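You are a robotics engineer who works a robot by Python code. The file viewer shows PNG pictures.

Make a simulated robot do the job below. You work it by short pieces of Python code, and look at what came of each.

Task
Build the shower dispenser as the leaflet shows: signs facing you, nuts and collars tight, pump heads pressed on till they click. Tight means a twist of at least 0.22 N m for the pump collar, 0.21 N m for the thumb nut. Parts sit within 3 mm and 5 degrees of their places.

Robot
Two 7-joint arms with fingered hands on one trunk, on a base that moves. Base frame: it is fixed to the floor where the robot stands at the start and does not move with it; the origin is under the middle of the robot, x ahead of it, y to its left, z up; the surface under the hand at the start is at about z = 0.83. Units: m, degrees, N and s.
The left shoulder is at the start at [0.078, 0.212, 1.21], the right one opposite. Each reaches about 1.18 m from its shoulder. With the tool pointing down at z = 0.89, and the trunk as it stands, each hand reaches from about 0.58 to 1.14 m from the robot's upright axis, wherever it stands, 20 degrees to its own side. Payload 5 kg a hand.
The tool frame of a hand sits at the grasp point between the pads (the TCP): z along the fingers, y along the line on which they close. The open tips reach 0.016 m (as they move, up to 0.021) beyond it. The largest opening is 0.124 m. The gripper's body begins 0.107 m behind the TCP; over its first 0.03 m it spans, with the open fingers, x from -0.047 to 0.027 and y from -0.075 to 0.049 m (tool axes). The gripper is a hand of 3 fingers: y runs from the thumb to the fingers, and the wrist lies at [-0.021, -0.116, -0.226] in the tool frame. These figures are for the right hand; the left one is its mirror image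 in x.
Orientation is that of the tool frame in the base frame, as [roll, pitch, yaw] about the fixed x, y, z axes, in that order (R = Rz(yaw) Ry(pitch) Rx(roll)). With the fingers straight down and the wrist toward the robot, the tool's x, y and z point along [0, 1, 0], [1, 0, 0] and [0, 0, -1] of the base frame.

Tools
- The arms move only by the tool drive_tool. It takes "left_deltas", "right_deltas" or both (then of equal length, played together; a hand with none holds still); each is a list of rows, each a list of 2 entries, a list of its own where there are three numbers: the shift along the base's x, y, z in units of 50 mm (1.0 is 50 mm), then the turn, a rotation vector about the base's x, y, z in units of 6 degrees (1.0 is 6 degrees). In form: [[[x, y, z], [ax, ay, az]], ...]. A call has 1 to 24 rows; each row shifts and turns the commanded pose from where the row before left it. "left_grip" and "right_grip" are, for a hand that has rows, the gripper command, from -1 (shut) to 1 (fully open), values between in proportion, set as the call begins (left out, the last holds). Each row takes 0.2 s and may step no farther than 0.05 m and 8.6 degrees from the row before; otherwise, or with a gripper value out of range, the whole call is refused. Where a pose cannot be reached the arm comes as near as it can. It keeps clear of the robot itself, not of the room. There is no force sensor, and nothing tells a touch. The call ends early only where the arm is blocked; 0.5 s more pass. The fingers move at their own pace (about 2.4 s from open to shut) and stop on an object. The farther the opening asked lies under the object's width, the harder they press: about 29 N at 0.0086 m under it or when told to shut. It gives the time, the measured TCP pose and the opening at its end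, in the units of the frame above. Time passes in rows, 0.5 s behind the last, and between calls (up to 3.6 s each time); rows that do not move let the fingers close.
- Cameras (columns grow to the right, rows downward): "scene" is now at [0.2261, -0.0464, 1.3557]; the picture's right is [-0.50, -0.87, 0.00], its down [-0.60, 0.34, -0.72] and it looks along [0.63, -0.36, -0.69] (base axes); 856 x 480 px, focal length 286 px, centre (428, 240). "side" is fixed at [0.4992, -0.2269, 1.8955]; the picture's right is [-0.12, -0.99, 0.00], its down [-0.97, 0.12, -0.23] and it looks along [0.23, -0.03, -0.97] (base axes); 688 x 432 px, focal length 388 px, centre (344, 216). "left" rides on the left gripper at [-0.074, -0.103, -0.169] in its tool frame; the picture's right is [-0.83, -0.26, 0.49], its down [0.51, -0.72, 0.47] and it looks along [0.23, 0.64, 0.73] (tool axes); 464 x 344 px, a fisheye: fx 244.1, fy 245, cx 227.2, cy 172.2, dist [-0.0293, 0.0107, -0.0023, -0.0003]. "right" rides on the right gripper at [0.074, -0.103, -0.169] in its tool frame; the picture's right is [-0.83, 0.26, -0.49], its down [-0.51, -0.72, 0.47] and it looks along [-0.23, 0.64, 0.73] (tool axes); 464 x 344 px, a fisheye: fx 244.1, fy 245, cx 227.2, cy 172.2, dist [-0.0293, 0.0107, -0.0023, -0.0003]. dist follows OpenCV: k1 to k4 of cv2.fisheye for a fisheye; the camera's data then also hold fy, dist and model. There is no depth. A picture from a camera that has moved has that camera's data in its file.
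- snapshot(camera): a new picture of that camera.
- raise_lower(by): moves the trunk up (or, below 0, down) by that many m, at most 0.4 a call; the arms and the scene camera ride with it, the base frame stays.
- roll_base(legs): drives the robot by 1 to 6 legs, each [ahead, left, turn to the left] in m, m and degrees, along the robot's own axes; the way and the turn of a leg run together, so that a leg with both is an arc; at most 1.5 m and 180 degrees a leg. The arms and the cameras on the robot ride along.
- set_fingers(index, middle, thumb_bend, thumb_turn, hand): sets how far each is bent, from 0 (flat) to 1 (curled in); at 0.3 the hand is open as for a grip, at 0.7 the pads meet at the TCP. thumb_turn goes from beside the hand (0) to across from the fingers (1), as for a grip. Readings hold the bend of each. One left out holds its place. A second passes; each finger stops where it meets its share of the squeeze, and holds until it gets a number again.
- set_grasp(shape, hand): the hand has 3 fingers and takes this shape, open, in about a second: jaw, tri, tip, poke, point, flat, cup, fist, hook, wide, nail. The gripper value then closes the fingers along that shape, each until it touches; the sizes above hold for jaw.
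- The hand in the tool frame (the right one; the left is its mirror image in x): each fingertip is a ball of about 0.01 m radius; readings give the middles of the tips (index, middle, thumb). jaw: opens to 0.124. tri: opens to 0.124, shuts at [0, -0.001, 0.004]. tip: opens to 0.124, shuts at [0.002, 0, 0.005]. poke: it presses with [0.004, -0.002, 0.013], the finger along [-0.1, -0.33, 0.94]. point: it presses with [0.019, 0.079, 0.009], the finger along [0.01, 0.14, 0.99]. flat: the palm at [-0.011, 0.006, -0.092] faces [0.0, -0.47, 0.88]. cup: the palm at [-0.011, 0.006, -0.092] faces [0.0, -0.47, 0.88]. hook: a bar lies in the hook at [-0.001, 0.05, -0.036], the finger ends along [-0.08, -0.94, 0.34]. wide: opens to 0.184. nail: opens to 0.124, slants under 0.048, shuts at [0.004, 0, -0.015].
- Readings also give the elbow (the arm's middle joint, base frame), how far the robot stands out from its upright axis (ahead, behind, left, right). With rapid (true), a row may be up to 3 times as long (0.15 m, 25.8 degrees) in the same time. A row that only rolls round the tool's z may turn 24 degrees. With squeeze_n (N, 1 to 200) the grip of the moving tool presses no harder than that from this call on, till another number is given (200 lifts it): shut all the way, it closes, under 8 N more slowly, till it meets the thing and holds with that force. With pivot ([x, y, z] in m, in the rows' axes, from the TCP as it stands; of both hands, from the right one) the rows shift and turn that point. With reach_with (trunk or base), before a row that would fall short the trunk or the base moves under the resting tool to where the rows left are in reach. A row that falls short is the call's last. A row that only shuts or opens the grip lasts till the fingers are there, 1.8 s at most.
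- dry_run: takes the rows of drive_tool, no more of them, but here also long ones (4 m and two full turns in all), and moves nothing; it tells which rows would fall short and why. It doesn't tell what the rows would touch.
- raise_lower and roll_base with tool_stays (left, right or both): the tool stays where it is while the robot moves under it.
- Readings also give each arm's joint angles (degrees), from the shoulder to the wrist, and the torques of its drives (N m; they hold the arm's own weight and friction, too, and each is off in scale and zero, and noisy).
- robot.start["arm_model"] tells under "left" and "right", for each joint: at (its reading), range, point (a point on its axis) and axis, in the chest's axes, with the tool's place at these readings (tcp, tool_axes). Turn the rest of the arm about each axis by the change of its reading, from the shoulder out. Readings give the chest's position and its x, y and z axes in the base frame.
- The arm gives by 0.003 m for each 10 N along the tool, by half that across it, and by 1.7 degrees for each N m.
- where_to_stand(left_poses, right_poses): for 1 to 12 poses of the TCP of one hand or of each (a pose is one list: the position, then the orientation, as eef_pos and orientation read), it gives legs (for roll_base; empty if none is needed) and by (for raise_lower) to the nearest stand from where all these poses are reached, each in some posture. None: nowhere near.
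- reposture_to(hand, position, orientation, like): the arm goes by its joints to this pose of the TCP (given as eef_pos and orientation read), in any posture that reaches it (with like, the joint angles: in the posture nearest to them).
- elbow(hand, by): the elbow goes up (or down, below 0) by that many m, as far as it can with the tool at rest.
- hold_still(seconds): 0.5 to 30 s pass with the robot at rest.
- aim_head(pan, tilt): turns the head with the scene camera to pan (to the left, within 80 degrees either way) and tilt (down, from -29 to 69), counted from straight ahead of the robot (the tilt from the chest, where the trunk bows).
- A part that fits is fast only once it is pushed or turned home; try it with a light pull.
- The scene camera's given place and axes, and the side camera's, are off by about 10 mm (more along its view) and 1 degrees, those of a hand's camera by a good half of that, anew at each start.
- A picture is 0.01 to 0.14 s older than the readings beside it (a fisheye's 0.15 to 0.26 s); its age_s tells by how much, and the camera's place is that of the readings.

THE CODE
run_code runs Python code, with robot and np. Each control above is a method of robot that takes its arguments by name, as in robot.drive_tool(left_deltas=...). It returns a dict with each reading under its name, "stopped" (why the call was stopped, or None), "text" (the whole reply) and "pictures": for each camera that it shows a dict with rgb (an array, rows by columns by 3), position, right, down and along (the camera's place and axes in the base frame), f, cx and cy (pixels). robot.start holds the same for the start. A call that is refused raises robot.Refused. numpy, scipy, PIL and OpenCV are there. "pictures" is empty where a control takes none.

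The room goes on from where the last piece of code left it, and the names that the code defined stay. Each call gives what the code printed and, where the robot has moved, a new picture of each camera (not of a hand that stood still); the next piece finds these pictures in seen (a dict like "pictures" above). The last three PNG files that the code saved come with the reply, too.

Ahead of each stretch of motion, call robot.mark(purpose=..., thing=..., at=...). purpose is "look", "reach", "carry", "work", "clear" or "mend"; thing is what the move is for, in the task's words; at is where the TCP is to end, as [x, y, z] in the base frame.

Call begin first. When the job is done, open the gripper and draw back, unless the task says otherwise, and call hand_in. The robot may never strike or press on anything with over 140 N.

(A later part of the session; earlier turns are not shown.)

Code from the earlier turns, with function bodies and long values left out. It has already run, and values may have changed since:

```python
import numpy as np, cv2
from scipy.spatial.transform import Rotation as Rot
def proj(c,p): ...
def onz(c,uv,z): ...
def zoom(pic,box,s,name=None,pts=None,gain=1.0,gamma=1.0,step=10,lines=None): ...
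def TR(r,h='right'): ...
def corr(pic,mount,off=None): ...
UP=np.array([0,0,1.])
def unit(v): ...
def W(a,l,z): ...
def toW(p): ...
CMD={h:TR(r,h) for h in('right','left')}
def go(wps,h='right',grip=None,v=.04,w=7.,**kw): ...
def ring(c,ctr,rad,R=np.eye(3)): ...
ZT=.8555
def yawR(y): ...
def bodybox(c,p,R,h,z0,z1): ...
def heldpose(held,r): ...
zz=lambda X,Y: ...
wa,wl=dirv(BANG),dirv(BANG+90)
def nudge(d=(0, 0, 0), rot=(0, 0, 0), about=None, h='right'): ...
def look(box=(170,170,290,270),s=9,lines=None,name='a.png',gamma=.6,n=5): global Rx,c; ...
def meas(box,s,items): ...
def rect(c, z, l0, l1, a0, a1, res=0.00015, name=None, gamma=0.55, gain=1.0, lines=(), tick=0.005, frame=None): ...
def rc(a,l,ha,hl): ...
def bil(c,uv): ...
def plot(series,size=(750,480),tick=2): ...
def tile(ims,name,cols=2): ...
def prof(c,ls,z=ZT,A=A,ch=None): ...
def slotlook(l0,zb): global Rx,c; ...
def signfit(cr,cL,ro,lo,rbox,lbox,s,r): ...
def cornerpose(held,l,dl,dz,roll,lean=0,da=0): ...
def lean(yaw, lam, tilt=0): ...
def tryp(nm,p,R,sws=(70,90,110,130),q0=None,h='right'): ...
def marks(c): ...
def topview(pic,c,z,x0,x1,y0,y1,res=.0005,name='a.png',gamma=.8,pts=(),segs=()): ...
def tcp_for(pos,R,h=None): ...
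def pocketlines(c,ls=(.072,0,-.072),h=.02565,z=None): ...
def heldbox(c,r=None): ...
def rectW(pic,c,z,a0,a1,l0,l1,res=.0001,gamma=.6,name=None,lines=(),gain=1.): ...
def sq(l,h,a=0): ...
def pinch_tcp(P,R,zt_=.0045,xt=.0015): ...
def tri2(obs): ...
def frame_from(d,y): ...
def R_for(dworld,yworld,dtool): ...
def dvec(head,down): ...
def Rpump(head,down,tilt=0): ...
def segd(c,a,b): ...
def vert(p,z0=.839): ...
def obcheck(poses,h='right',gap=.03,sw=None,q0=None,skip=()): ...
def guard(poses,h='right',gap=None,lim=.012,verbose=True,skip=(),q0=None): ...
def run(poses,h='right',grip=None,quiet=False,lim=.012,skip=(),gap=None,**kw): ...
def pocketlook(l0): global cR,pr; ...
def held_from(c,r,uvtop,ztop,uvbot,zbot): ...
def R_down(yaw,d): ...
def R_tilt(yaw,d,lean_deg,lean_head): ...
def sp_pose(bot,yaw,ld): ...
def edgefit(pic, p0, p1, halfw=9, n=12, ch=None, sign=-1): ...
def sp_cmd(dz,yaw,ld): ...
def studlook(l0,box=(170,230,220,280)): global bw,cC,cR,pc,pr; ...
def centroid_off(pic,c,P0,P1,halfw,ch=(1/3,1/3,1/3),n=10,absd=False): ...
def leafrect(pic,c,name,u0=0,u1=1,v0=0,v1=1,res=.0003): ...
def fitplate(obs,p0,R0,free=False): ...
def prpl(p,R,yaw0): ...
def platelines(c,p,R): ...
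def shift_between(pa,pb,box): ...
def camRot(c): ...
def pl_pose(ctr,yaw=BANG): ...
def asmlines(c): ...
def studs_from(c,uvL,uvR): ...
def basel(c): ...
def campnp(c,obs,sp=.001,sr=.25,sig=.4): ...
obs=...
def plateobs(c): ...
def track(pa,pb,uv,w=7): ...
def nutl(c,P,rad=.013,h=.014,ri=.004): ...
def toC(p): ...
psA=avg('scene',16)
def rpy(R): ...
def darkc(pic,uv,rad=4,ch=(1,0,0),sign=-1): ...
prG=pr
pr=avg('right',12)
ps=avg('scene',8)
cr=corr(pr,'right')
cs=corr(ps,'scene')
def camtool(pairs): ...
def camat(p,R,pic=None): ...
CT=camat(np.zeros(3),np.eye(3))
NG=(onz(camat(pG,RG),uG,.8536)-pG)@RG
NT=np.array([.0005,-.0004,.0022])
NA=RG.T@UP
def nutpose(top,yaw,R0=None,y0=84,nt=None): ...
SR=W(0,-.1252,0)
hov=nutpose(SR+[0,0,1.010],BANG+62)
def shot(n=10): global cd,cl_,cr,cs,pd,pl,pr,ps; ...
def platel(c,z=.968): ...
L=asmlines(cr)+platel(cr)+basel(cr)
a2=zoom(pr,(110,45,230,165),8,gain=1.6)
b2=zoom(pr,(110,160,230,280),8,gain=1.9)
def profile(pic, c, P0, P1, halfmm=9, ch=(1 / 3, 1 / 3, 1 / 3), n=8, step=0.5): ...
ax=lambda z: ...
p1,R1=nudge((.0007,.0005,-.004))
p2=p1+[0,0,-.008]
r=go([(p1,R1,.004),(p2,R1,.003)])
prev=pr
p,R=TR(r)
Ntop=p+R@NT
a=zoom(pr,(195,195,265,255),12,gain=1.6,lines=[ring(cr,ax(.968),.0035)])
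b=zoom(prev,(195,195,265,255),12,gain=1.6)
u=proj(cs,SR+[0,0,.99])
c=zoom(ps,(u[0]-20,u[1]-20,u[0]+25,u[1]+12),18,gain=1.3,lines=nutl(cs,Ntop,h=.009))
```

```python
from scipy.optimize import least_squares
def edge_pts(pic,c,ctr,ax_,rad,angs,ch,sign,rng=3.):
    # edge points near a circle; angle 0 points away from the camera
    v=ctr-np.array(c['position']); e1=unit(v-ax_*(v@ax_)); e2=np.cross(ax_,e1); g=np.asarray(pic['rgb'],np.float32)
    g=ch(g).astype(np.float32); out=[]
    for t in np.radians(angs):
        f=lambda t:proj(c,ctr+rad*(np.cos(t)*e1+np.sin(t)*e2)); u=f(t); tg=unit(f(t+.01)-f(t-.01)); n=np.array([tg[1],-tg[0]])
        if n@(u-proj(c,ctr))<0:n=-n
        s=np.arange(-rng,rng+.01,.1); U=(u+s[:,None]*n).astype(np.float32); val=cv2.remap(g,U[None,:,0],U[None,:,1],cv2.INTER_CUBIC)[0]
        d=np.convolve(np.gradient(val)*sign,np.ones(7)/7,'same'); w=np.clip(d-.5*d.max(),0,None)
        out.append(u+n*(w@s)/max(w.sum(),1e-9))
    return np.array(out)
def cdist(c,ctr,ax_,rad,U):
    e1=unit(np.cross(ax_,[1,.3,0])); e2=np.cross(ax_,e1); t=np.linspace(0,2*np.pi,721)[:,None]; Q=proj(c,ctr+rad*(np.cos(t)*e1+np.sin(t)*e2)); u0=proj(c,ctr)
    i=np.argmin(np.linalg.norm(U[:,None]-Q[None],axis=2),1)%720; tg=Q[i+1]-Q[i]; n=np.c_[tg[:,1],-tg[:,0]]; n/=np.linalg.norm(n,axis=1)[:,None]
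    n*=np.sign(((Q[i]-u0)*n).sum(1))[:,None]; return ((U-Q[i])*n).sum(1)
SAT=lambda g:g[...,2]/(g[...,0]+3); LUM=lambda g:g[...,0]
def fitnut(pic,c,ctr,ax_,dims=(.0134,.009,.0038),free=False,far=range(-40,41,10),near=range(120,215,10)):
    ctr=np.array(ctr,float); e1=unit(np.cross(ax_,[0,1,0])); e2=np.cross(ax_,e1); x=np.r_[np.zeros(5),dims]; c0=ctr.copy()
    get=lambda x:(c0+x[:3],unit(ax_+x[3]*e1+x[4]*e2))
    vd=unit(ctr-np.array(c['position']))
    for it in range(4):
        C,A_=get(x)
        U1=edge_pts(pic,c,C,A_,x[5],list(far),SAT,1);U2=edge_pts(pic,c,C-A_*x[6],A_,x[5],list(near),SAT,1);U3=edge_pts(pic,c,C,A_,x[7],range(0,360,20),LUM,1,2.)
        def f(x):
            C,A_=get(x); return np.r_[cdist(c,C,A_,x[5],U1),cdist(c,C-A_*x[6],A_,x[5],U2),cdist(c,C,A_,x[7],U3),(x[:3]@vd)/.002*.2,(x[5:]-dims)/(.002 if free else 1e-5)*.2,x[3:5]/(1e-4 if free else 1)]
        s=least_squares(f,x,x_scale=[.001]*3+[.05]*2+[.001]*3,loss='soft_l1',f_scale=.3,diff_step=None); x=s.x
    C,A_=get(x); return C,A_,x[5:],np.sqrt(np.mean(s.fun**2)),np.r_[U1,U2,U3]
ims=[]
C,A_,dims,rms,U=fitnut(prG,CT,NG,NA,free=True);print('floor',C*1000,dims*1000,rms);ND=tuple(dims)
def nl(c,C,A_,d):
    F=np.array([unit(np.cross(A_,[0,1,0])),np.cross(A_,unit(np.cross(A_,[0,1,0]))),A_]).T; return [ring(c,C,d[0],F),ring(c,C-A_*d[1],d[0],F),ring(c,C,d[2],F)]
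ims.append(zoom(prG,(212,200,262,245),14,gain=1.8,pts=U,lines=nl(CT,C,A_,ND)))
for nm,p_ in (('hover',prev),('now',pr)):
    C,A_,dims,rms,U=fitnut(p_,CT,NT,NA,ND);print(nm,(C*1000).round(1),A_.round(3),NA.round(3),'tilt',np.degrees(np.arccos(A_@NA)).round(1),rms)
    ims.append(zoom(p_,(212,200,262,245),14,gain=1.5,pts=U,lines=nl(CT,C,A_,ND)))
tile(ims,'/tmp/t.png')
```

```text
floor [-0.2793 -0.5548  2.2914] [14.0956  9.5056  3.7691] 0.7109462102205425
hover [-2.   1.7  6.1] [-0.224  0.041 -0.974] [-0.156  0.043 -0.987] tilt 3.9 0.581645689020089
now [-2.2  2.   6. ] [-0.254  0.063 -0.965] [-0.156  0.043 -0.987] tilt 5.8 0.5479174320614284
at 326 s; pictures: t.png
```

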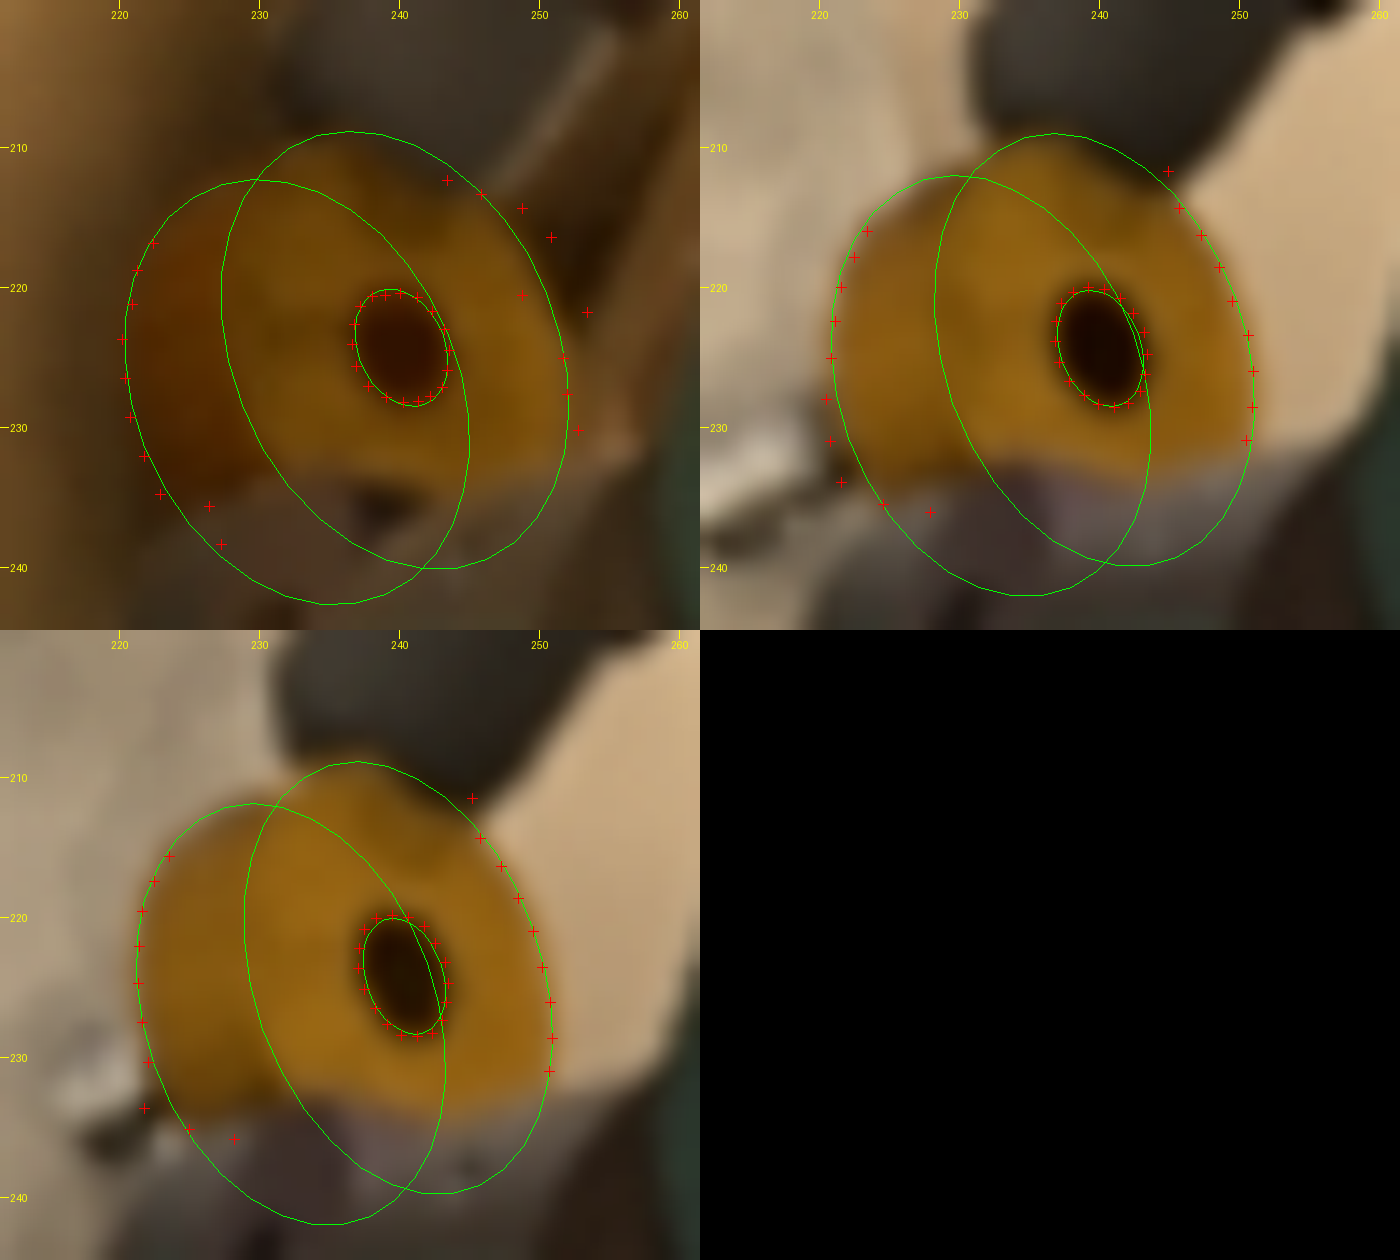

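```python
ax=lambda z:np.array([Ntop[0],Ntop[1],z])
profile(pr,cr,ax(.969),ax(.9715))
# how far the hand really moved, from the assembly's shift in the hand camera
cprev=camat(np.array([0.6915,-0.6039,1.0129]),Rot.from_euler('xyz',[177.6,9.0,137.8],degrees=True).as_matrix())
feat=[(W(-.0015,-.072,.990),(216.3,177.0)),(W(-.0015,0,.990),(208.5,120.3)),(W(-.0015,.072,.990),(203,79)),(W(-.021,-.138,.968),(196,247.5)),(W(-.061,.139,ZT),(129.5,94.5)),(W(-.061,-.139,ZT),(120.5,263)),(W(-.05,-.097,.865),(134,228)),(W(-.05,.046,.865),(136.5,131))]
ob=[]
for P_,uv in feat:
    P2=onz(cprev,uv,P_[2]); g=proj(cr,P2); 
    a_=np.asarray(prev['rgb']); 
    sh=g-np.array(uv); M=np.float32([[1,0,-sh[0]],[0,1,-sh[1]]]); pw={'rgb':cv2.warpAffine(np.asarray(pr['rgb'],np.float32),M,(464,344),flags=cv2.INTER_CUBIC).clip(1,255)}
    u2,sc=track(prev,pw,uv,8); ob.append((P2,u2+sh)); print(np.round(u2-uv,2),round(sc,3))
c2=campnp(cr,ob,sp=.003,sr=.15)
```

```text
left dir (a,l) -0.33 0.94
-9.0:43 -8.5:44 -8.0:46 -7.5:48 -7.0:52 -6.5:56 -6.0:60 -5.5:60 -5.0:57 -4.5:51 -4.0:42 -3.5:34 -3.0:29 -2.5:31 -2.0:41 -1.5:59 -1.0:77 -0.5:94 0.0:102 0.5:104 1.0:103 1.5:99 2.0:93 2.5:87 3.0:81 3.5:77 4.0:76 4.5:78 5.0:82 5.5:86 6.0:87 6.5:88 7.0:89 7.5:91 8.0:93 8.5:96 9.0:98
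[-1.86 -0.73] 0.991
[-1.41 -0.17] 0.992
[-1.17 -0.04] 0.968
[-2.18 -1.19] 0.984
[-0.66  0.01] 0.991
[-0.91 -1.22] 0.99
[-0.97 -0.74] 0.98
[-0.29 -0.31] 0.966
pnp [ 0.3 -1.6  1.8] [-0.02  0.03  0.05] res [-0.   0.1 -0.1 -0.1 -0.   0.   0.2 -0.   0.2 -0.  -0.1  0.1  0.  -0.1 -0.3  0.1]
at 326 s; pictures: none, as the robot has not moved
```

```python
def rotz(pose,ctr,deg,dz=0):
    Q=yawR(deg); c=np.array([ctr[0],ctr[1],0]); return c+Q@(pose[0]-c)+[0,0,dz],Q@pose[1]
def stroke(start,ctr,deg,dz=0,step=8.,ramp=True):
    n=int(np.ceil(abs(deg)/step))+(1 if ramp else 0); w=np.ones(n)
    if ramp: w[0]=w[-1]=.5
    s=np.cumsum(w)/w.sum(); return [rotz(start,ctr,deg*k,dz*k) for k in s]
p,R=CMD['right']; boss=p+R@(NT-.014*A_); print(toW(boss))
Q=Rot.from_rotvec(R[:,1]*np.radians(-3.5)).as_matrix(); print('axis after',Q@R@A_,'before',R@A_)
start=(boss+Q@(p-boss),Q@R); AXR=boss.copy()
poses=[start]+stroke(start,AXR,-60,-.0005)
robot.mark(purpose='work',thing='thumb nut',at=poses[-1][0].round(3).tolist())
prB,crB=pr,cr
r=run(poses)
shot()
p,R=TR(r);Ntop=p+R@NT;print(toW(Ntop),r['right_joint torques'])
C,A2,dims,rms,U=fitnut(pr,CT,NT,NA,ND);print((C*1000).round(1),A2.round(3),R@A2,darkc(pr,(239.5,223.7),7))
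a=zoom(pr,(195,195,265,255),12,gain=1.6,lines=[ring(cr,SR+[0,0,.968],.0035)]);b=zoom(prB,(195,195,265,255),12,gain=1.6)
u=proj(cs,SR+[0,0,.99]);c=zoom(ps,(u[0]-20,u[1]-20,u[0]+25,u[1]+12),18,gain=1.3,lines=nutl(cs,Ntop,h=.009))
tile([a,b,c],'/tmp/t.png')
```

```text
[-0.0007 -0.1243  0.9841]
axis after [ 0.0415 -0.0115  0.9991] before [ 0.0869 -0.0519  0.9949]
guard n 10 q [108, 74, -120, 95, 49, -47, 52] err 0.0 {'leaf': (0.041, 3)}
stopped: None | t 328.2 | pos [0.6921, -0.6036, 0.9996] [177.4, 12.5, 77.7] gap 0.0223 bend [0.63, 1.0, 0.62, 1.0]
  q [108.4, 73.3, -121.0, 95.0, 48.4, -46.3, 52.9] elbow [0.179, -0.6625, 1.3803] chest [-0.0089, -0.0001, 1.3745] pitch 8.7
  clear {'leaf': 0.054, 'shelf': 0.095, 'back': 0.061, 'right': 0.067} sw 108
  off cmd mm [ 1.2 -0.9 -0.2] deg [-0.02 -0.03  0.06]
[ 0.001  -0.1253  0.9973] [28.42, -6.5, 11.96, -3.07, -0.46, 0.79, 0.4]
[-1.7  0.8  5. ] [-0.328  0.069 -0.942] [ 0.0009 -0.1188  0.9929] [240.4881 224.9026]
at 328 s; pictures: scene, right, side, t.png
```

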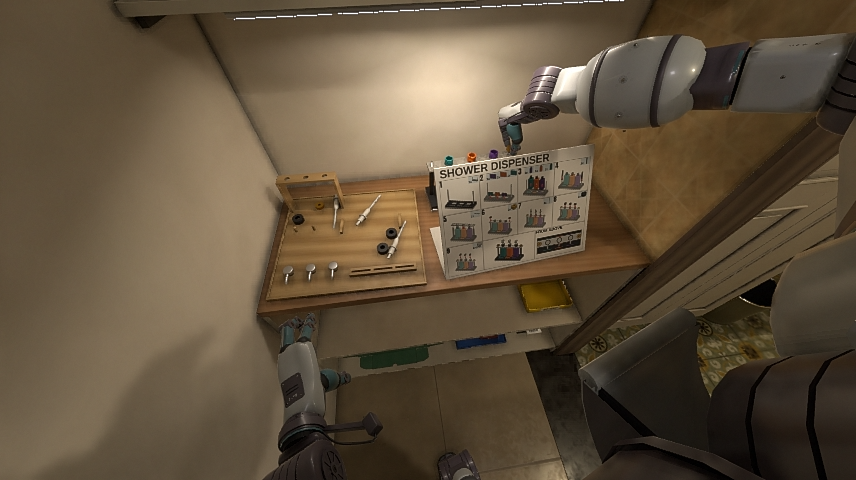

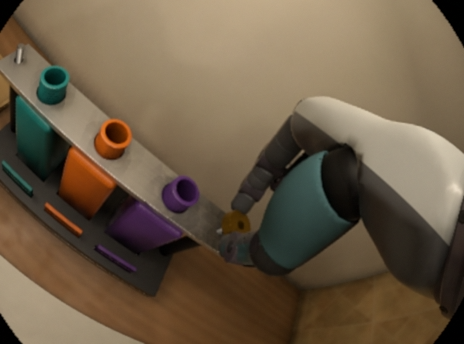

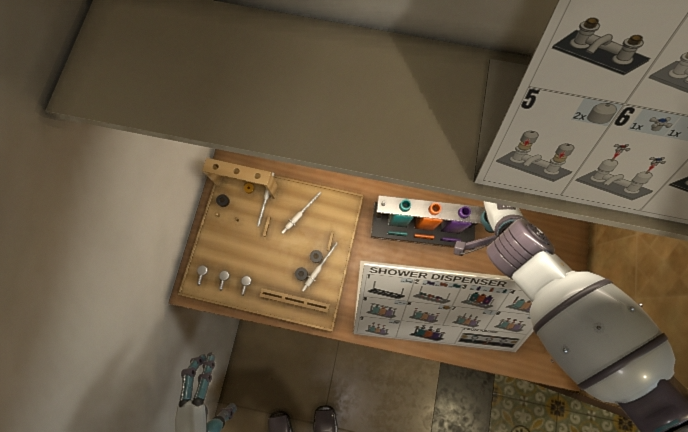

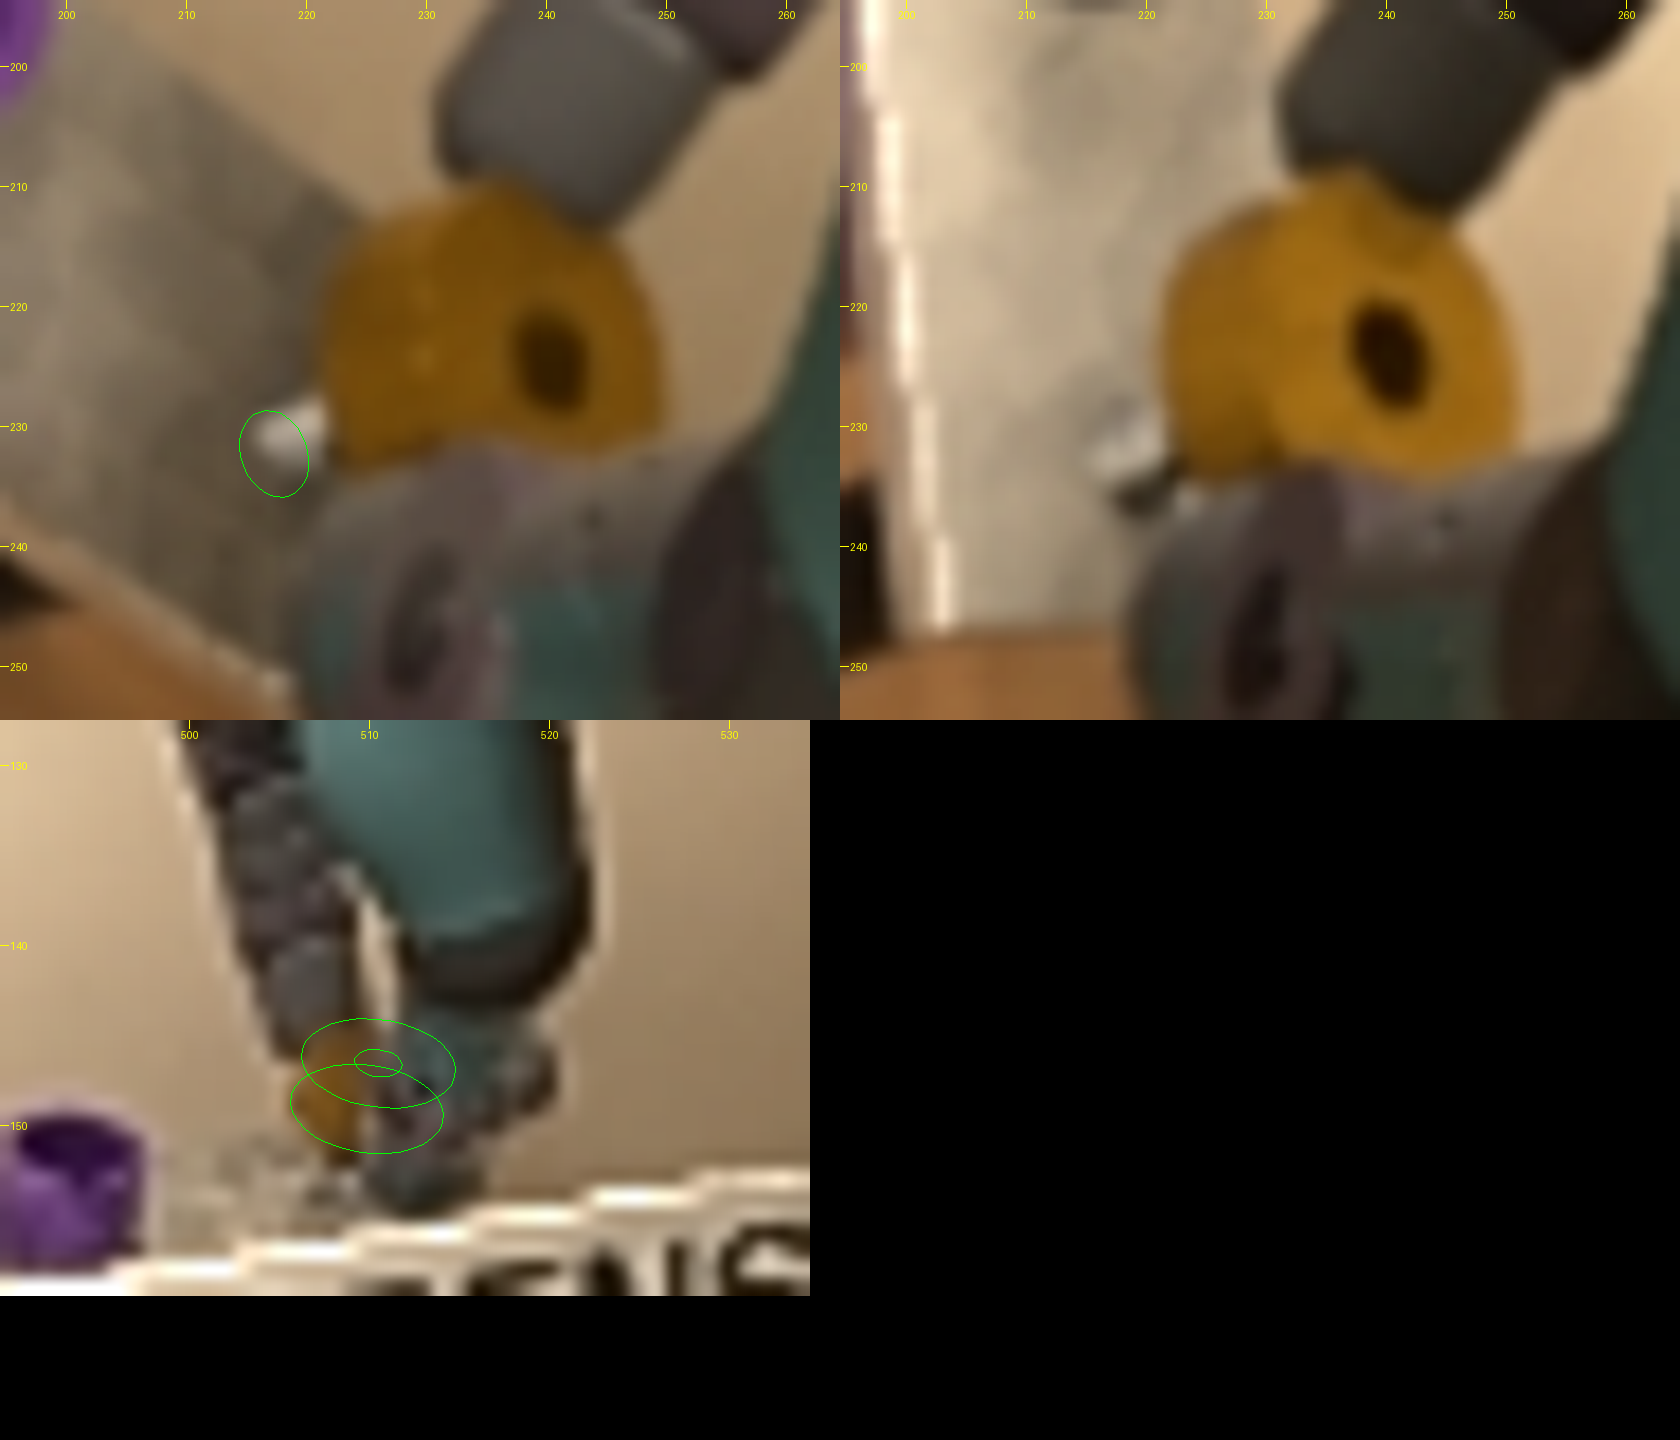

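```python
C,A3,dims,rms,U=fitnut(prev,CT,NT,NA,(.013,.0095,.0037),free=True,near=range(120,185,8),far=range(-30,35,8));print('hover level',C*1000,dims*1000,rms)
ND=tuple(dims);ims=[]
for nm,p_,R_ in (('hover',prev,hov[1]),('touch',prB,hov[1]),('now',pr,CMD['right'][1])):
    C,A3,dims,rms,U=fitnut(p_,CT,NT,NA,ND,near=range(120,185,8),far=range(-30,35,8));print(nm,(C*1000).round(1),A3.round(3),'world',(R_@A3).round(3),round(rms,2))
    ims.append(zoom(p_,(212,200,262,245),14,gain=1.5,pts=U,lines=nl(CT,C,A3,ND)))
tile(ims,'/tmp/t.png')
ax=lambda z:np.array([Ntop[0],Ntop[1],z])
profile(pr,cr,ax(.969),ax(.9725))
L=asmlines(cr)+platel(cr)+basel(cr)
zoom(pr,(60,100,260,300),8,'/tmp/u.png',gain=1.7,lines=L)
```

```text
hover level [-0.1914 -0.7143  1.9942] [12.7622 11.2057  3.8448] 0.34269216731678914
hover [-0.6 -0.2  2.9] [-0.158  0.022 -0.987] world [-0.013 -0.018  1.   ] 0.31
touch [-1.8  1.5  5.1] [-0.204  0.022 -0.979] world [ 0.022 -0.049  0.999] 0.18
now [-1.6  0.7  4.5] [-0.301  0.017 -0.953] world [-0.044 -0.08   0.996] 0.18
left dir (a,l) 0.68 0.73
-9.0:48 -8.5:50 -8.0:51 -7.5:53 -7.0:53 -6.5:52 -6.0:49 -5.5:45 -5.0:42 -4.5:40 -4.0:39 -3.5:40 -3.0:44 -2.5:51 -2.0:59 -1.5:66 -1.0:75 -0.5:85 0.0:95 0.5:102 1.0:104 1.5:98 2.0:84 2.5:67 3.0:51 3.5:43 4.0:42 4.5:43 5.0:45 5.5:45 6.0:45 6.5:46 7.0:46 7.5:46 8.0:47 8.5:48 9.0:50
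at 328 s; pictures: t.png, u.png
```

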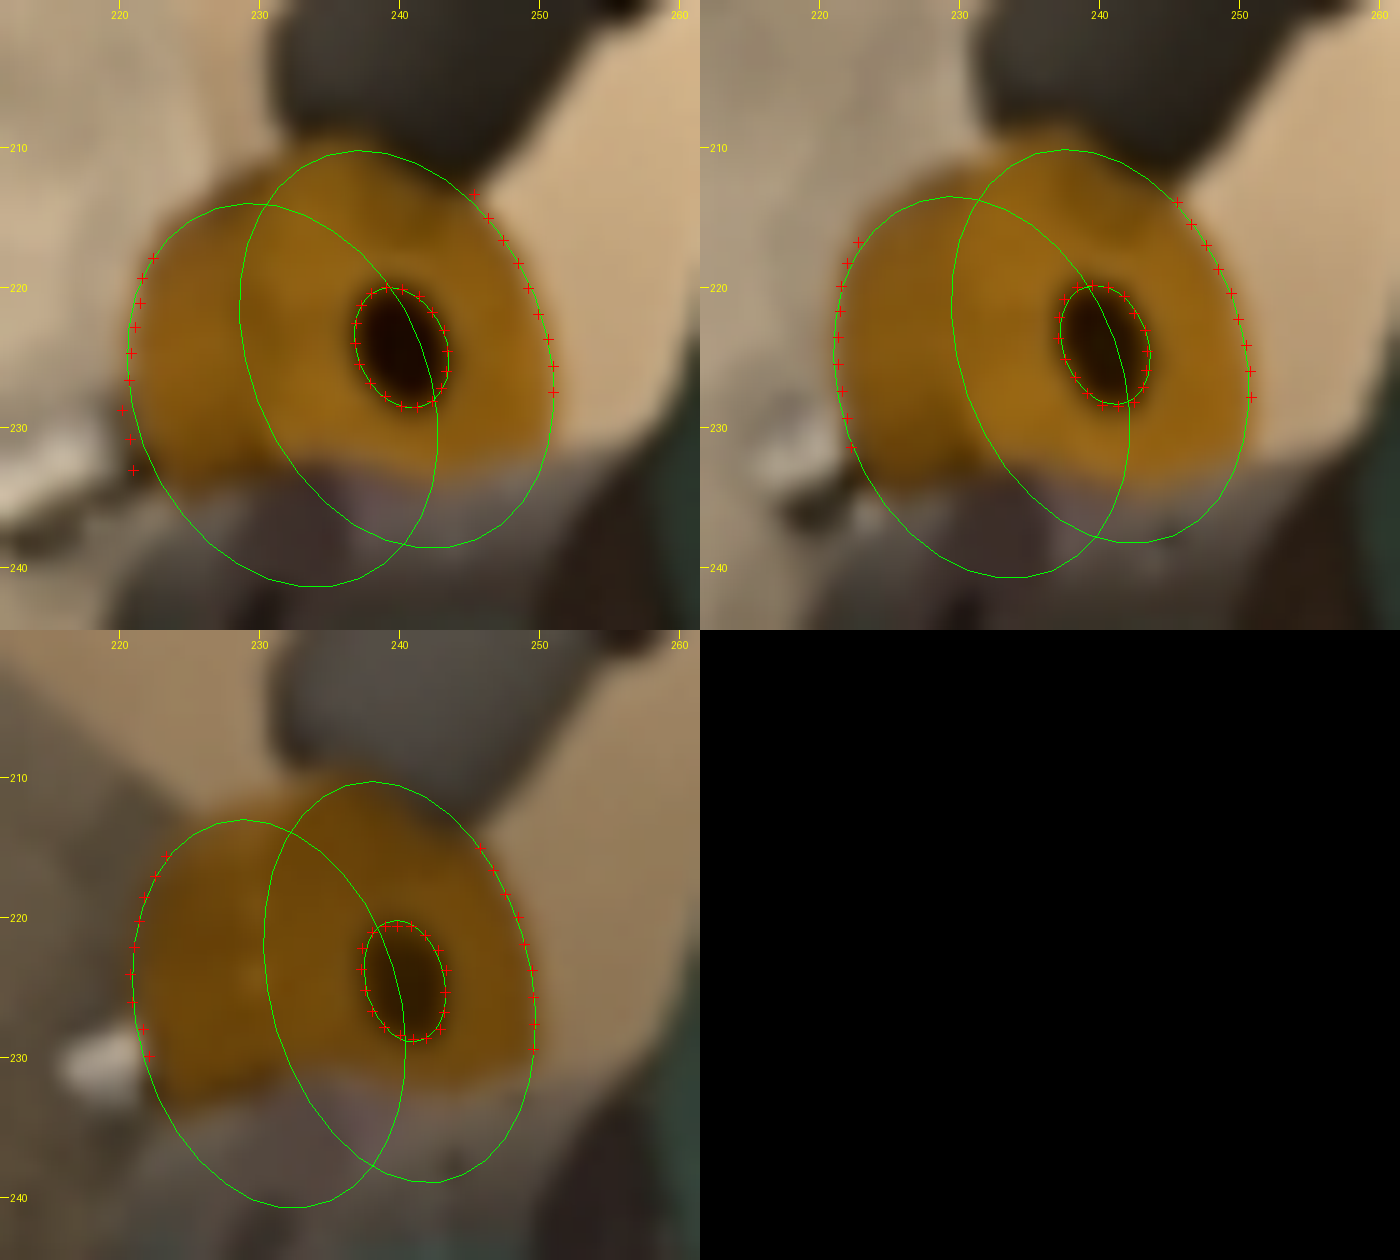

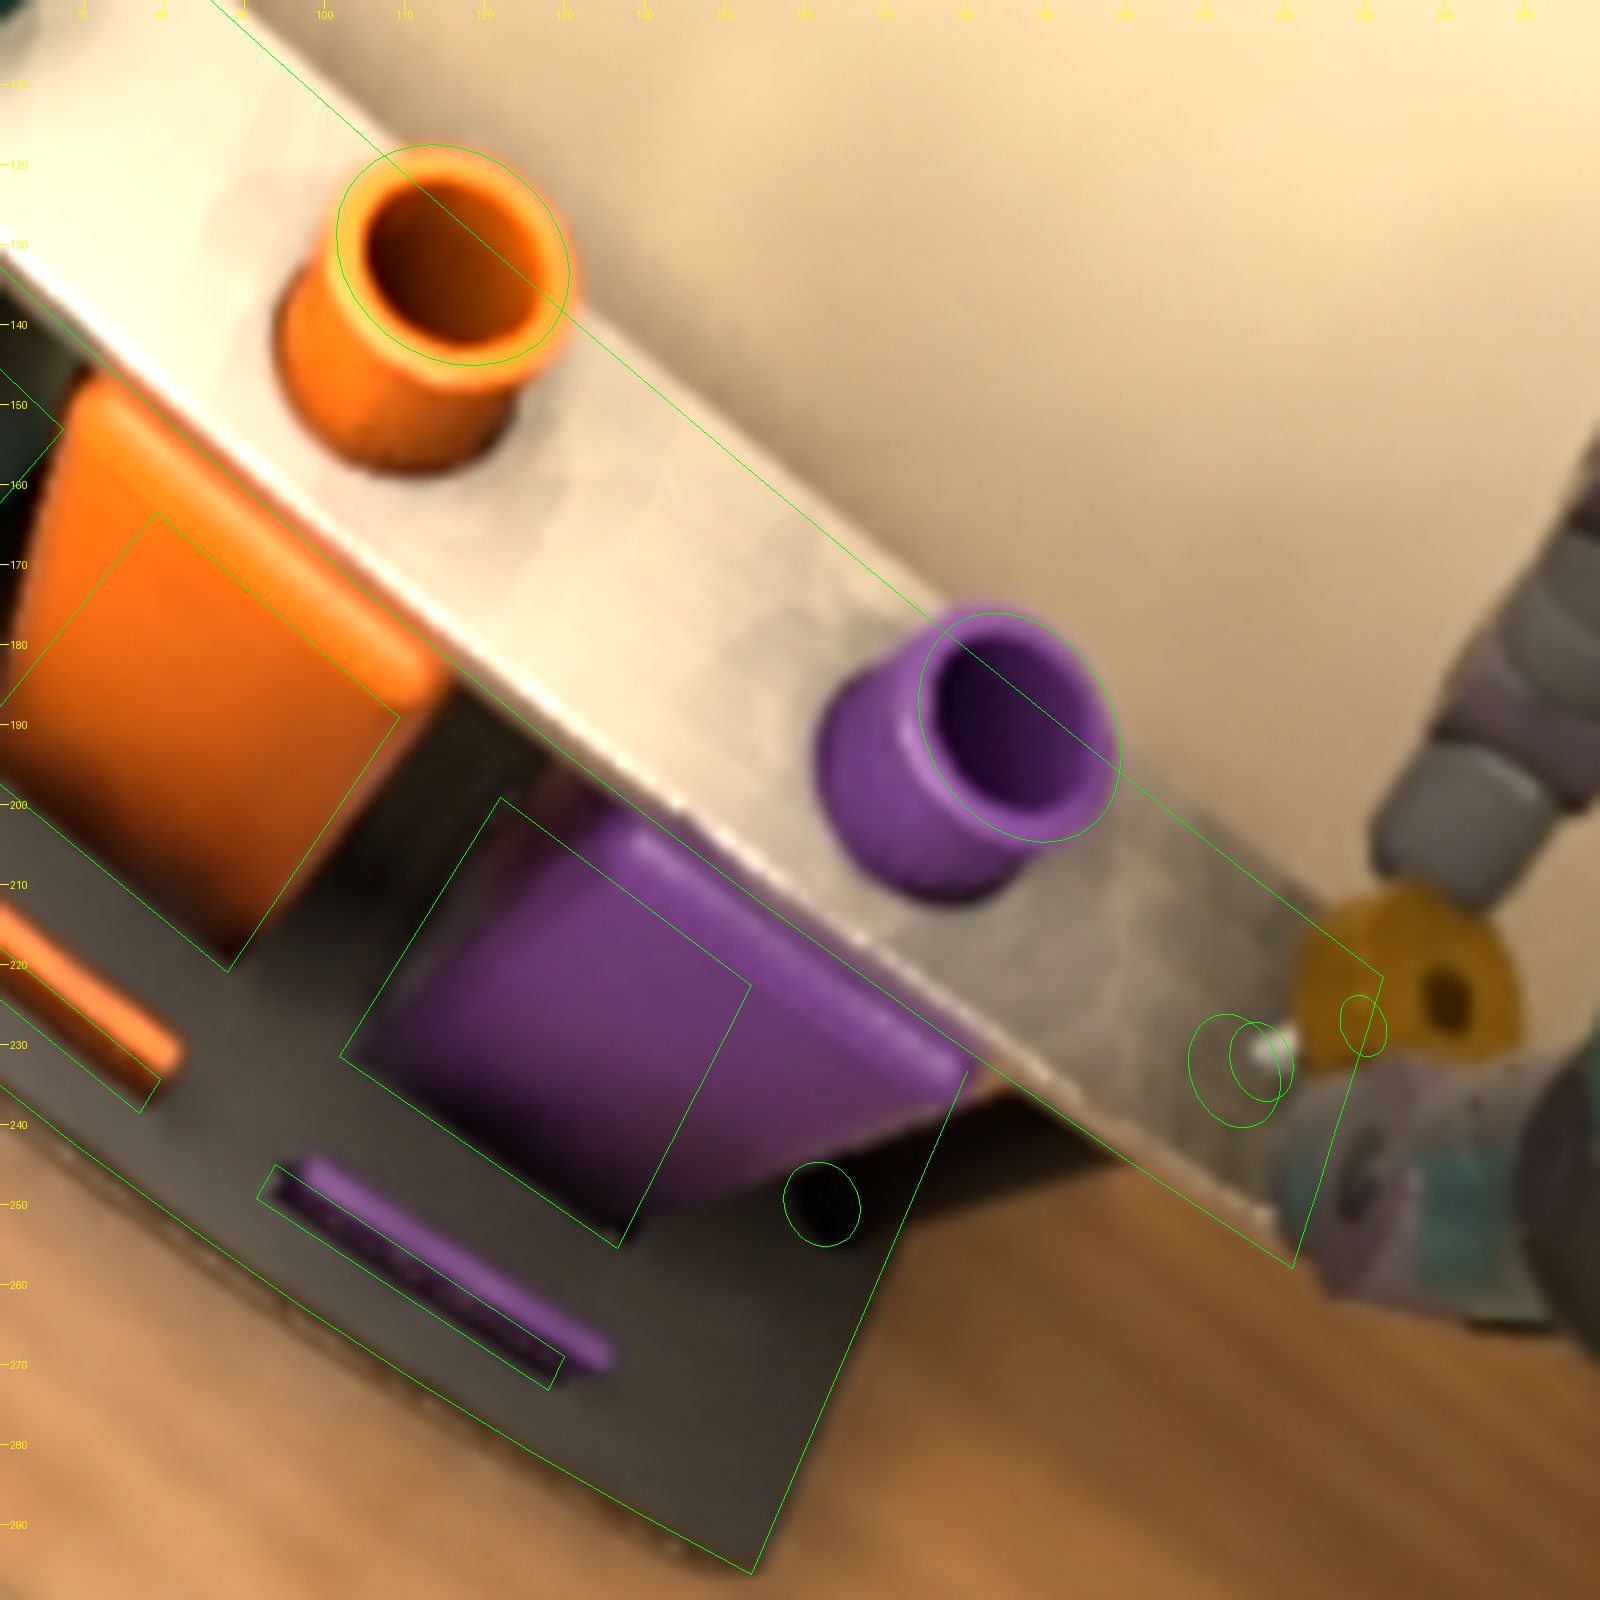

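```python
AXR=W(.0003,-.1250,0)
p,R=CMD['right'];print('nut top by command',toW(p+R@NT),'axis was',toW(boss))
AXR=(p+R@NT)*.5+boss*.5
poses=stroke(CMD['right'],AXR,-64,-.002)
prC,crC=pr,cr
r=run(poses)
shot()
p,R=TR(r);Ntop=p+R@NT;print(toW(Ntop),r['right_joint torques'])
C,A2,dims,rms,U=fitnut(pr,CT,NT,NA,ND,near=range(120,185,8),far=range(-30,35,8));print((C*1000).round(1),A2.round(3),R@A2,darkc(pr,(239.5,223.7),7))
a=zoom(pr,(195,195,265,255),12,gain=1.8,lines=[ring(cr,SR+[0,0,.968],.0035)]);b=zoom(prC,(195,195,265,255),12,gain=1.6)
u=proj(cs,SR+[0,0,.99]);c=zoom(ps,(u[0]-20,u[1]-20,u[0]+25,u[1]+12),18,gain=1.3,lines=nutl(cs,Ntop,h=.009))
tile([a,b,c],'/tmp/t.png')
```

```text
nut top by command [-0.0004 -0.1248  0.9976] axis was [-0.0007 -0.1243  0.9841]
guard n 9 q [103, 58, -117, 82, 59, -88, 103] err 0.0 {'shelf': (0.038, 8), 'purpleN': (0.044, 8)}
stopped: None | t 330.4 | pos [0.6911, -0.6025, 0.998] [177.1, 12.5, 13.6] gap 0.0214 bend [0.63, 1.0, 0.63, 1.0]
  q [103.8, 57.8, -116.7, 82.5, 58.4, -88.1, 102.9] elbow [0.2933, -0.5998, 1.3778] chest [-0.007, -0.0006, 1.3736] pitch 9.0
  clear {'shelf': 0.039, 'back': 0.055} sw 109
  off cmd mm [0.8 0.4 0.2] deg [-0.32 -0.07  0.03]
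[-0.     -0.1243  0.9957] [34.4, -2.95, 10.14, -2.53, 0.13, -0.64, 0.05]
[ 3.  -5.  -5.2] [-0.427  0.039 -0.904] [-0.216  -0.0456  0.9753] [240.4864 224.543 ]
at 330 s; pictures: scene, right, side, t.png
```

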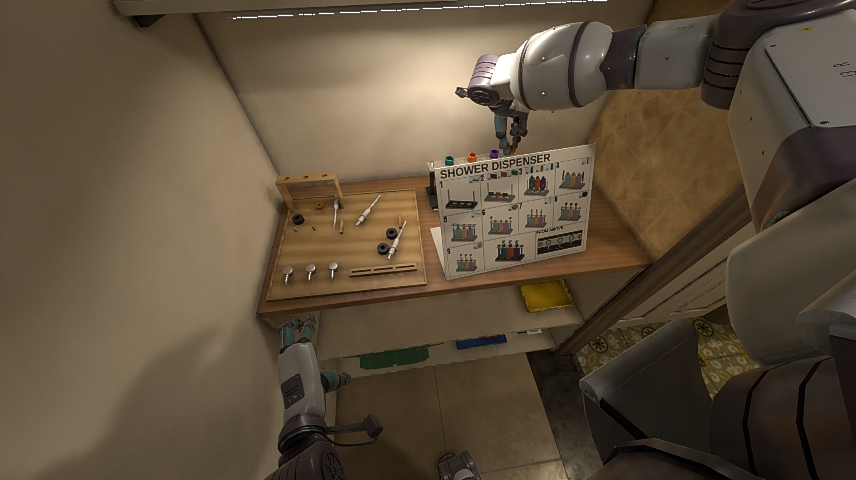

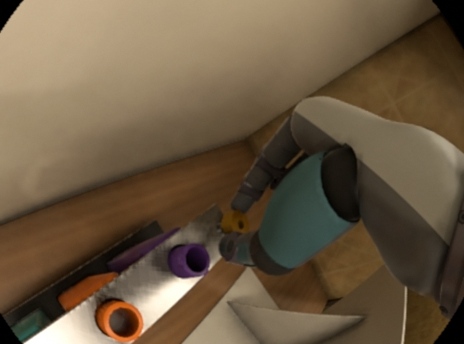

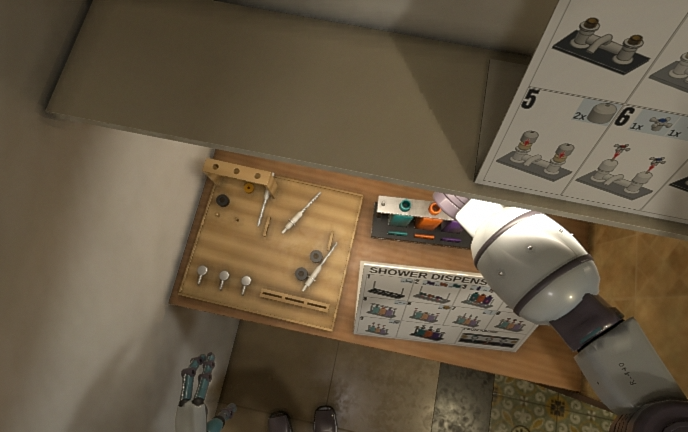

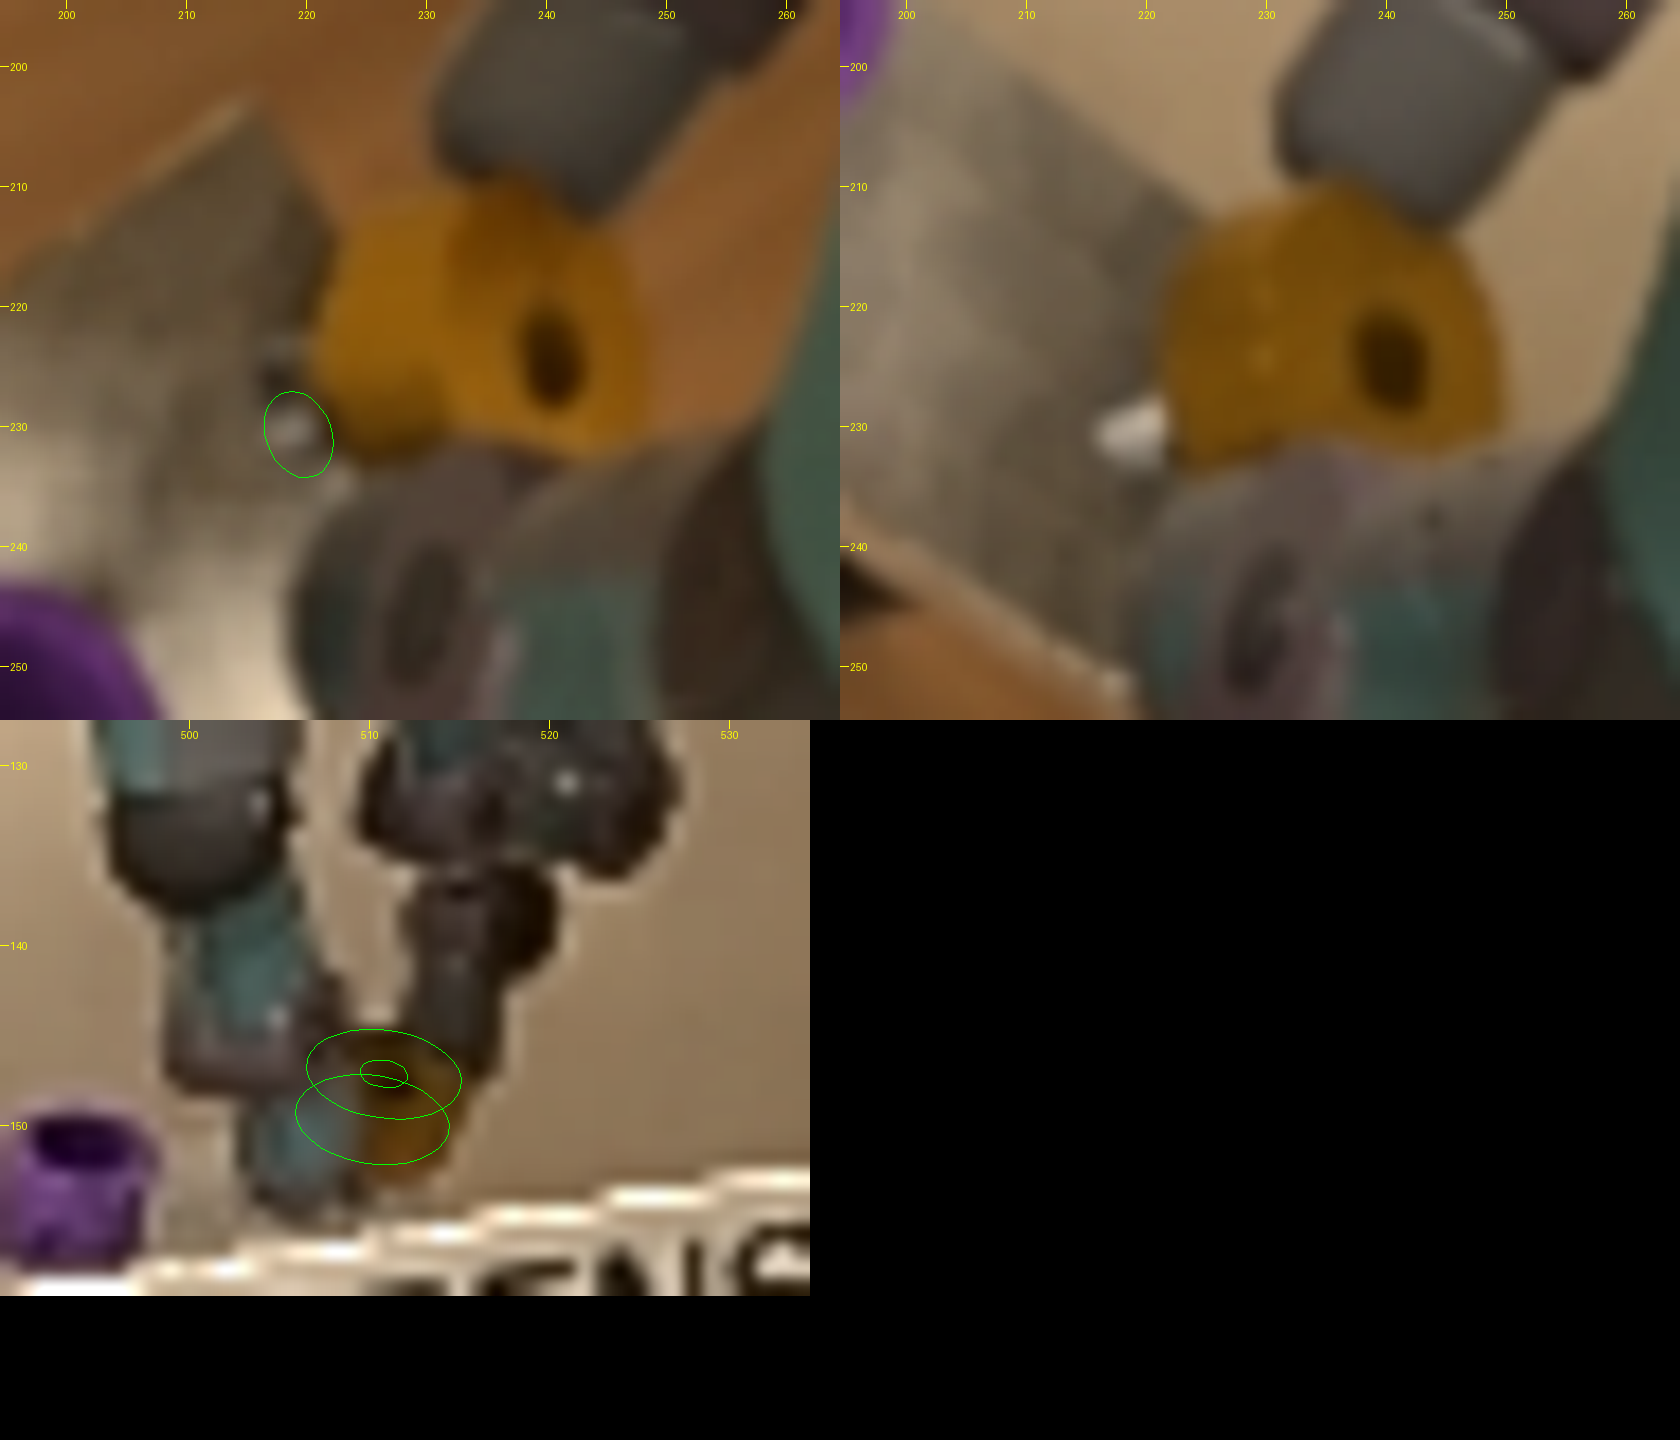

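```python
robot.mark(purpose='mend',thing='thumb nut',at=CMD['right'][0].round(3).tolist())
prD,crD=pr,cr
r=go([(*nudge((.0019,.0010,.0003)),.001)])
shot()
p,R=TR(r);Ntop=p+R@NT;print(toW(Ntop),r['right_joint torques'])
print(darkc(pr,(239.5,223.7),7))
a=zoom(pr,(195,195,265,255),12,gain=1.8,lines=[ring(cr,SR+[0,0,.968],.0035)]);b=zoom(prD,(195,195,265,255),12,gain=1.8)
u=proj(cs,SR+[0,0,.99]);c=zoom(ps,(u[0]-20,u[1]-20,u[0]+25,u[1]+12),18,gain=1.6)
tile([a,b,c],'/tmp/t.png')
```

```text
guard n 4 q [104, 58, -117, 82, 59, -88, 103] err 0.0 {'shelf': (0.036, 3), 'purpleN': (0.044, 0)}
stopped: None | t 331.4 | pos [0.6932, -0.6011, 0.9986] [177.2, 12.5, 13.5] gap 0.0214 bend [0.63, 1.0, 0.63, 1.0]
  q [103.7, 57.7, -116.6, 82.2, 58.6, -88.1, 102.9] elbow [0.294, -0.5982, 1.38] chest [-0.0074, -0.0006, 1.3736] pitch 9.0
  clear {'shelf': 0.039, 'back': 0.053} sw 109
  off cmd mm [0.8 1.3 0.5] deg [-0.23 -0.04 -0.09]
[ 0.0017 -0.1224  0.9963] [35.24, -4.74, 10.73, -3.35, -0.09, -0.03, 0.22]
[240.8769 224.7593]
at 331 s; pictures: scene, side, t.png
```

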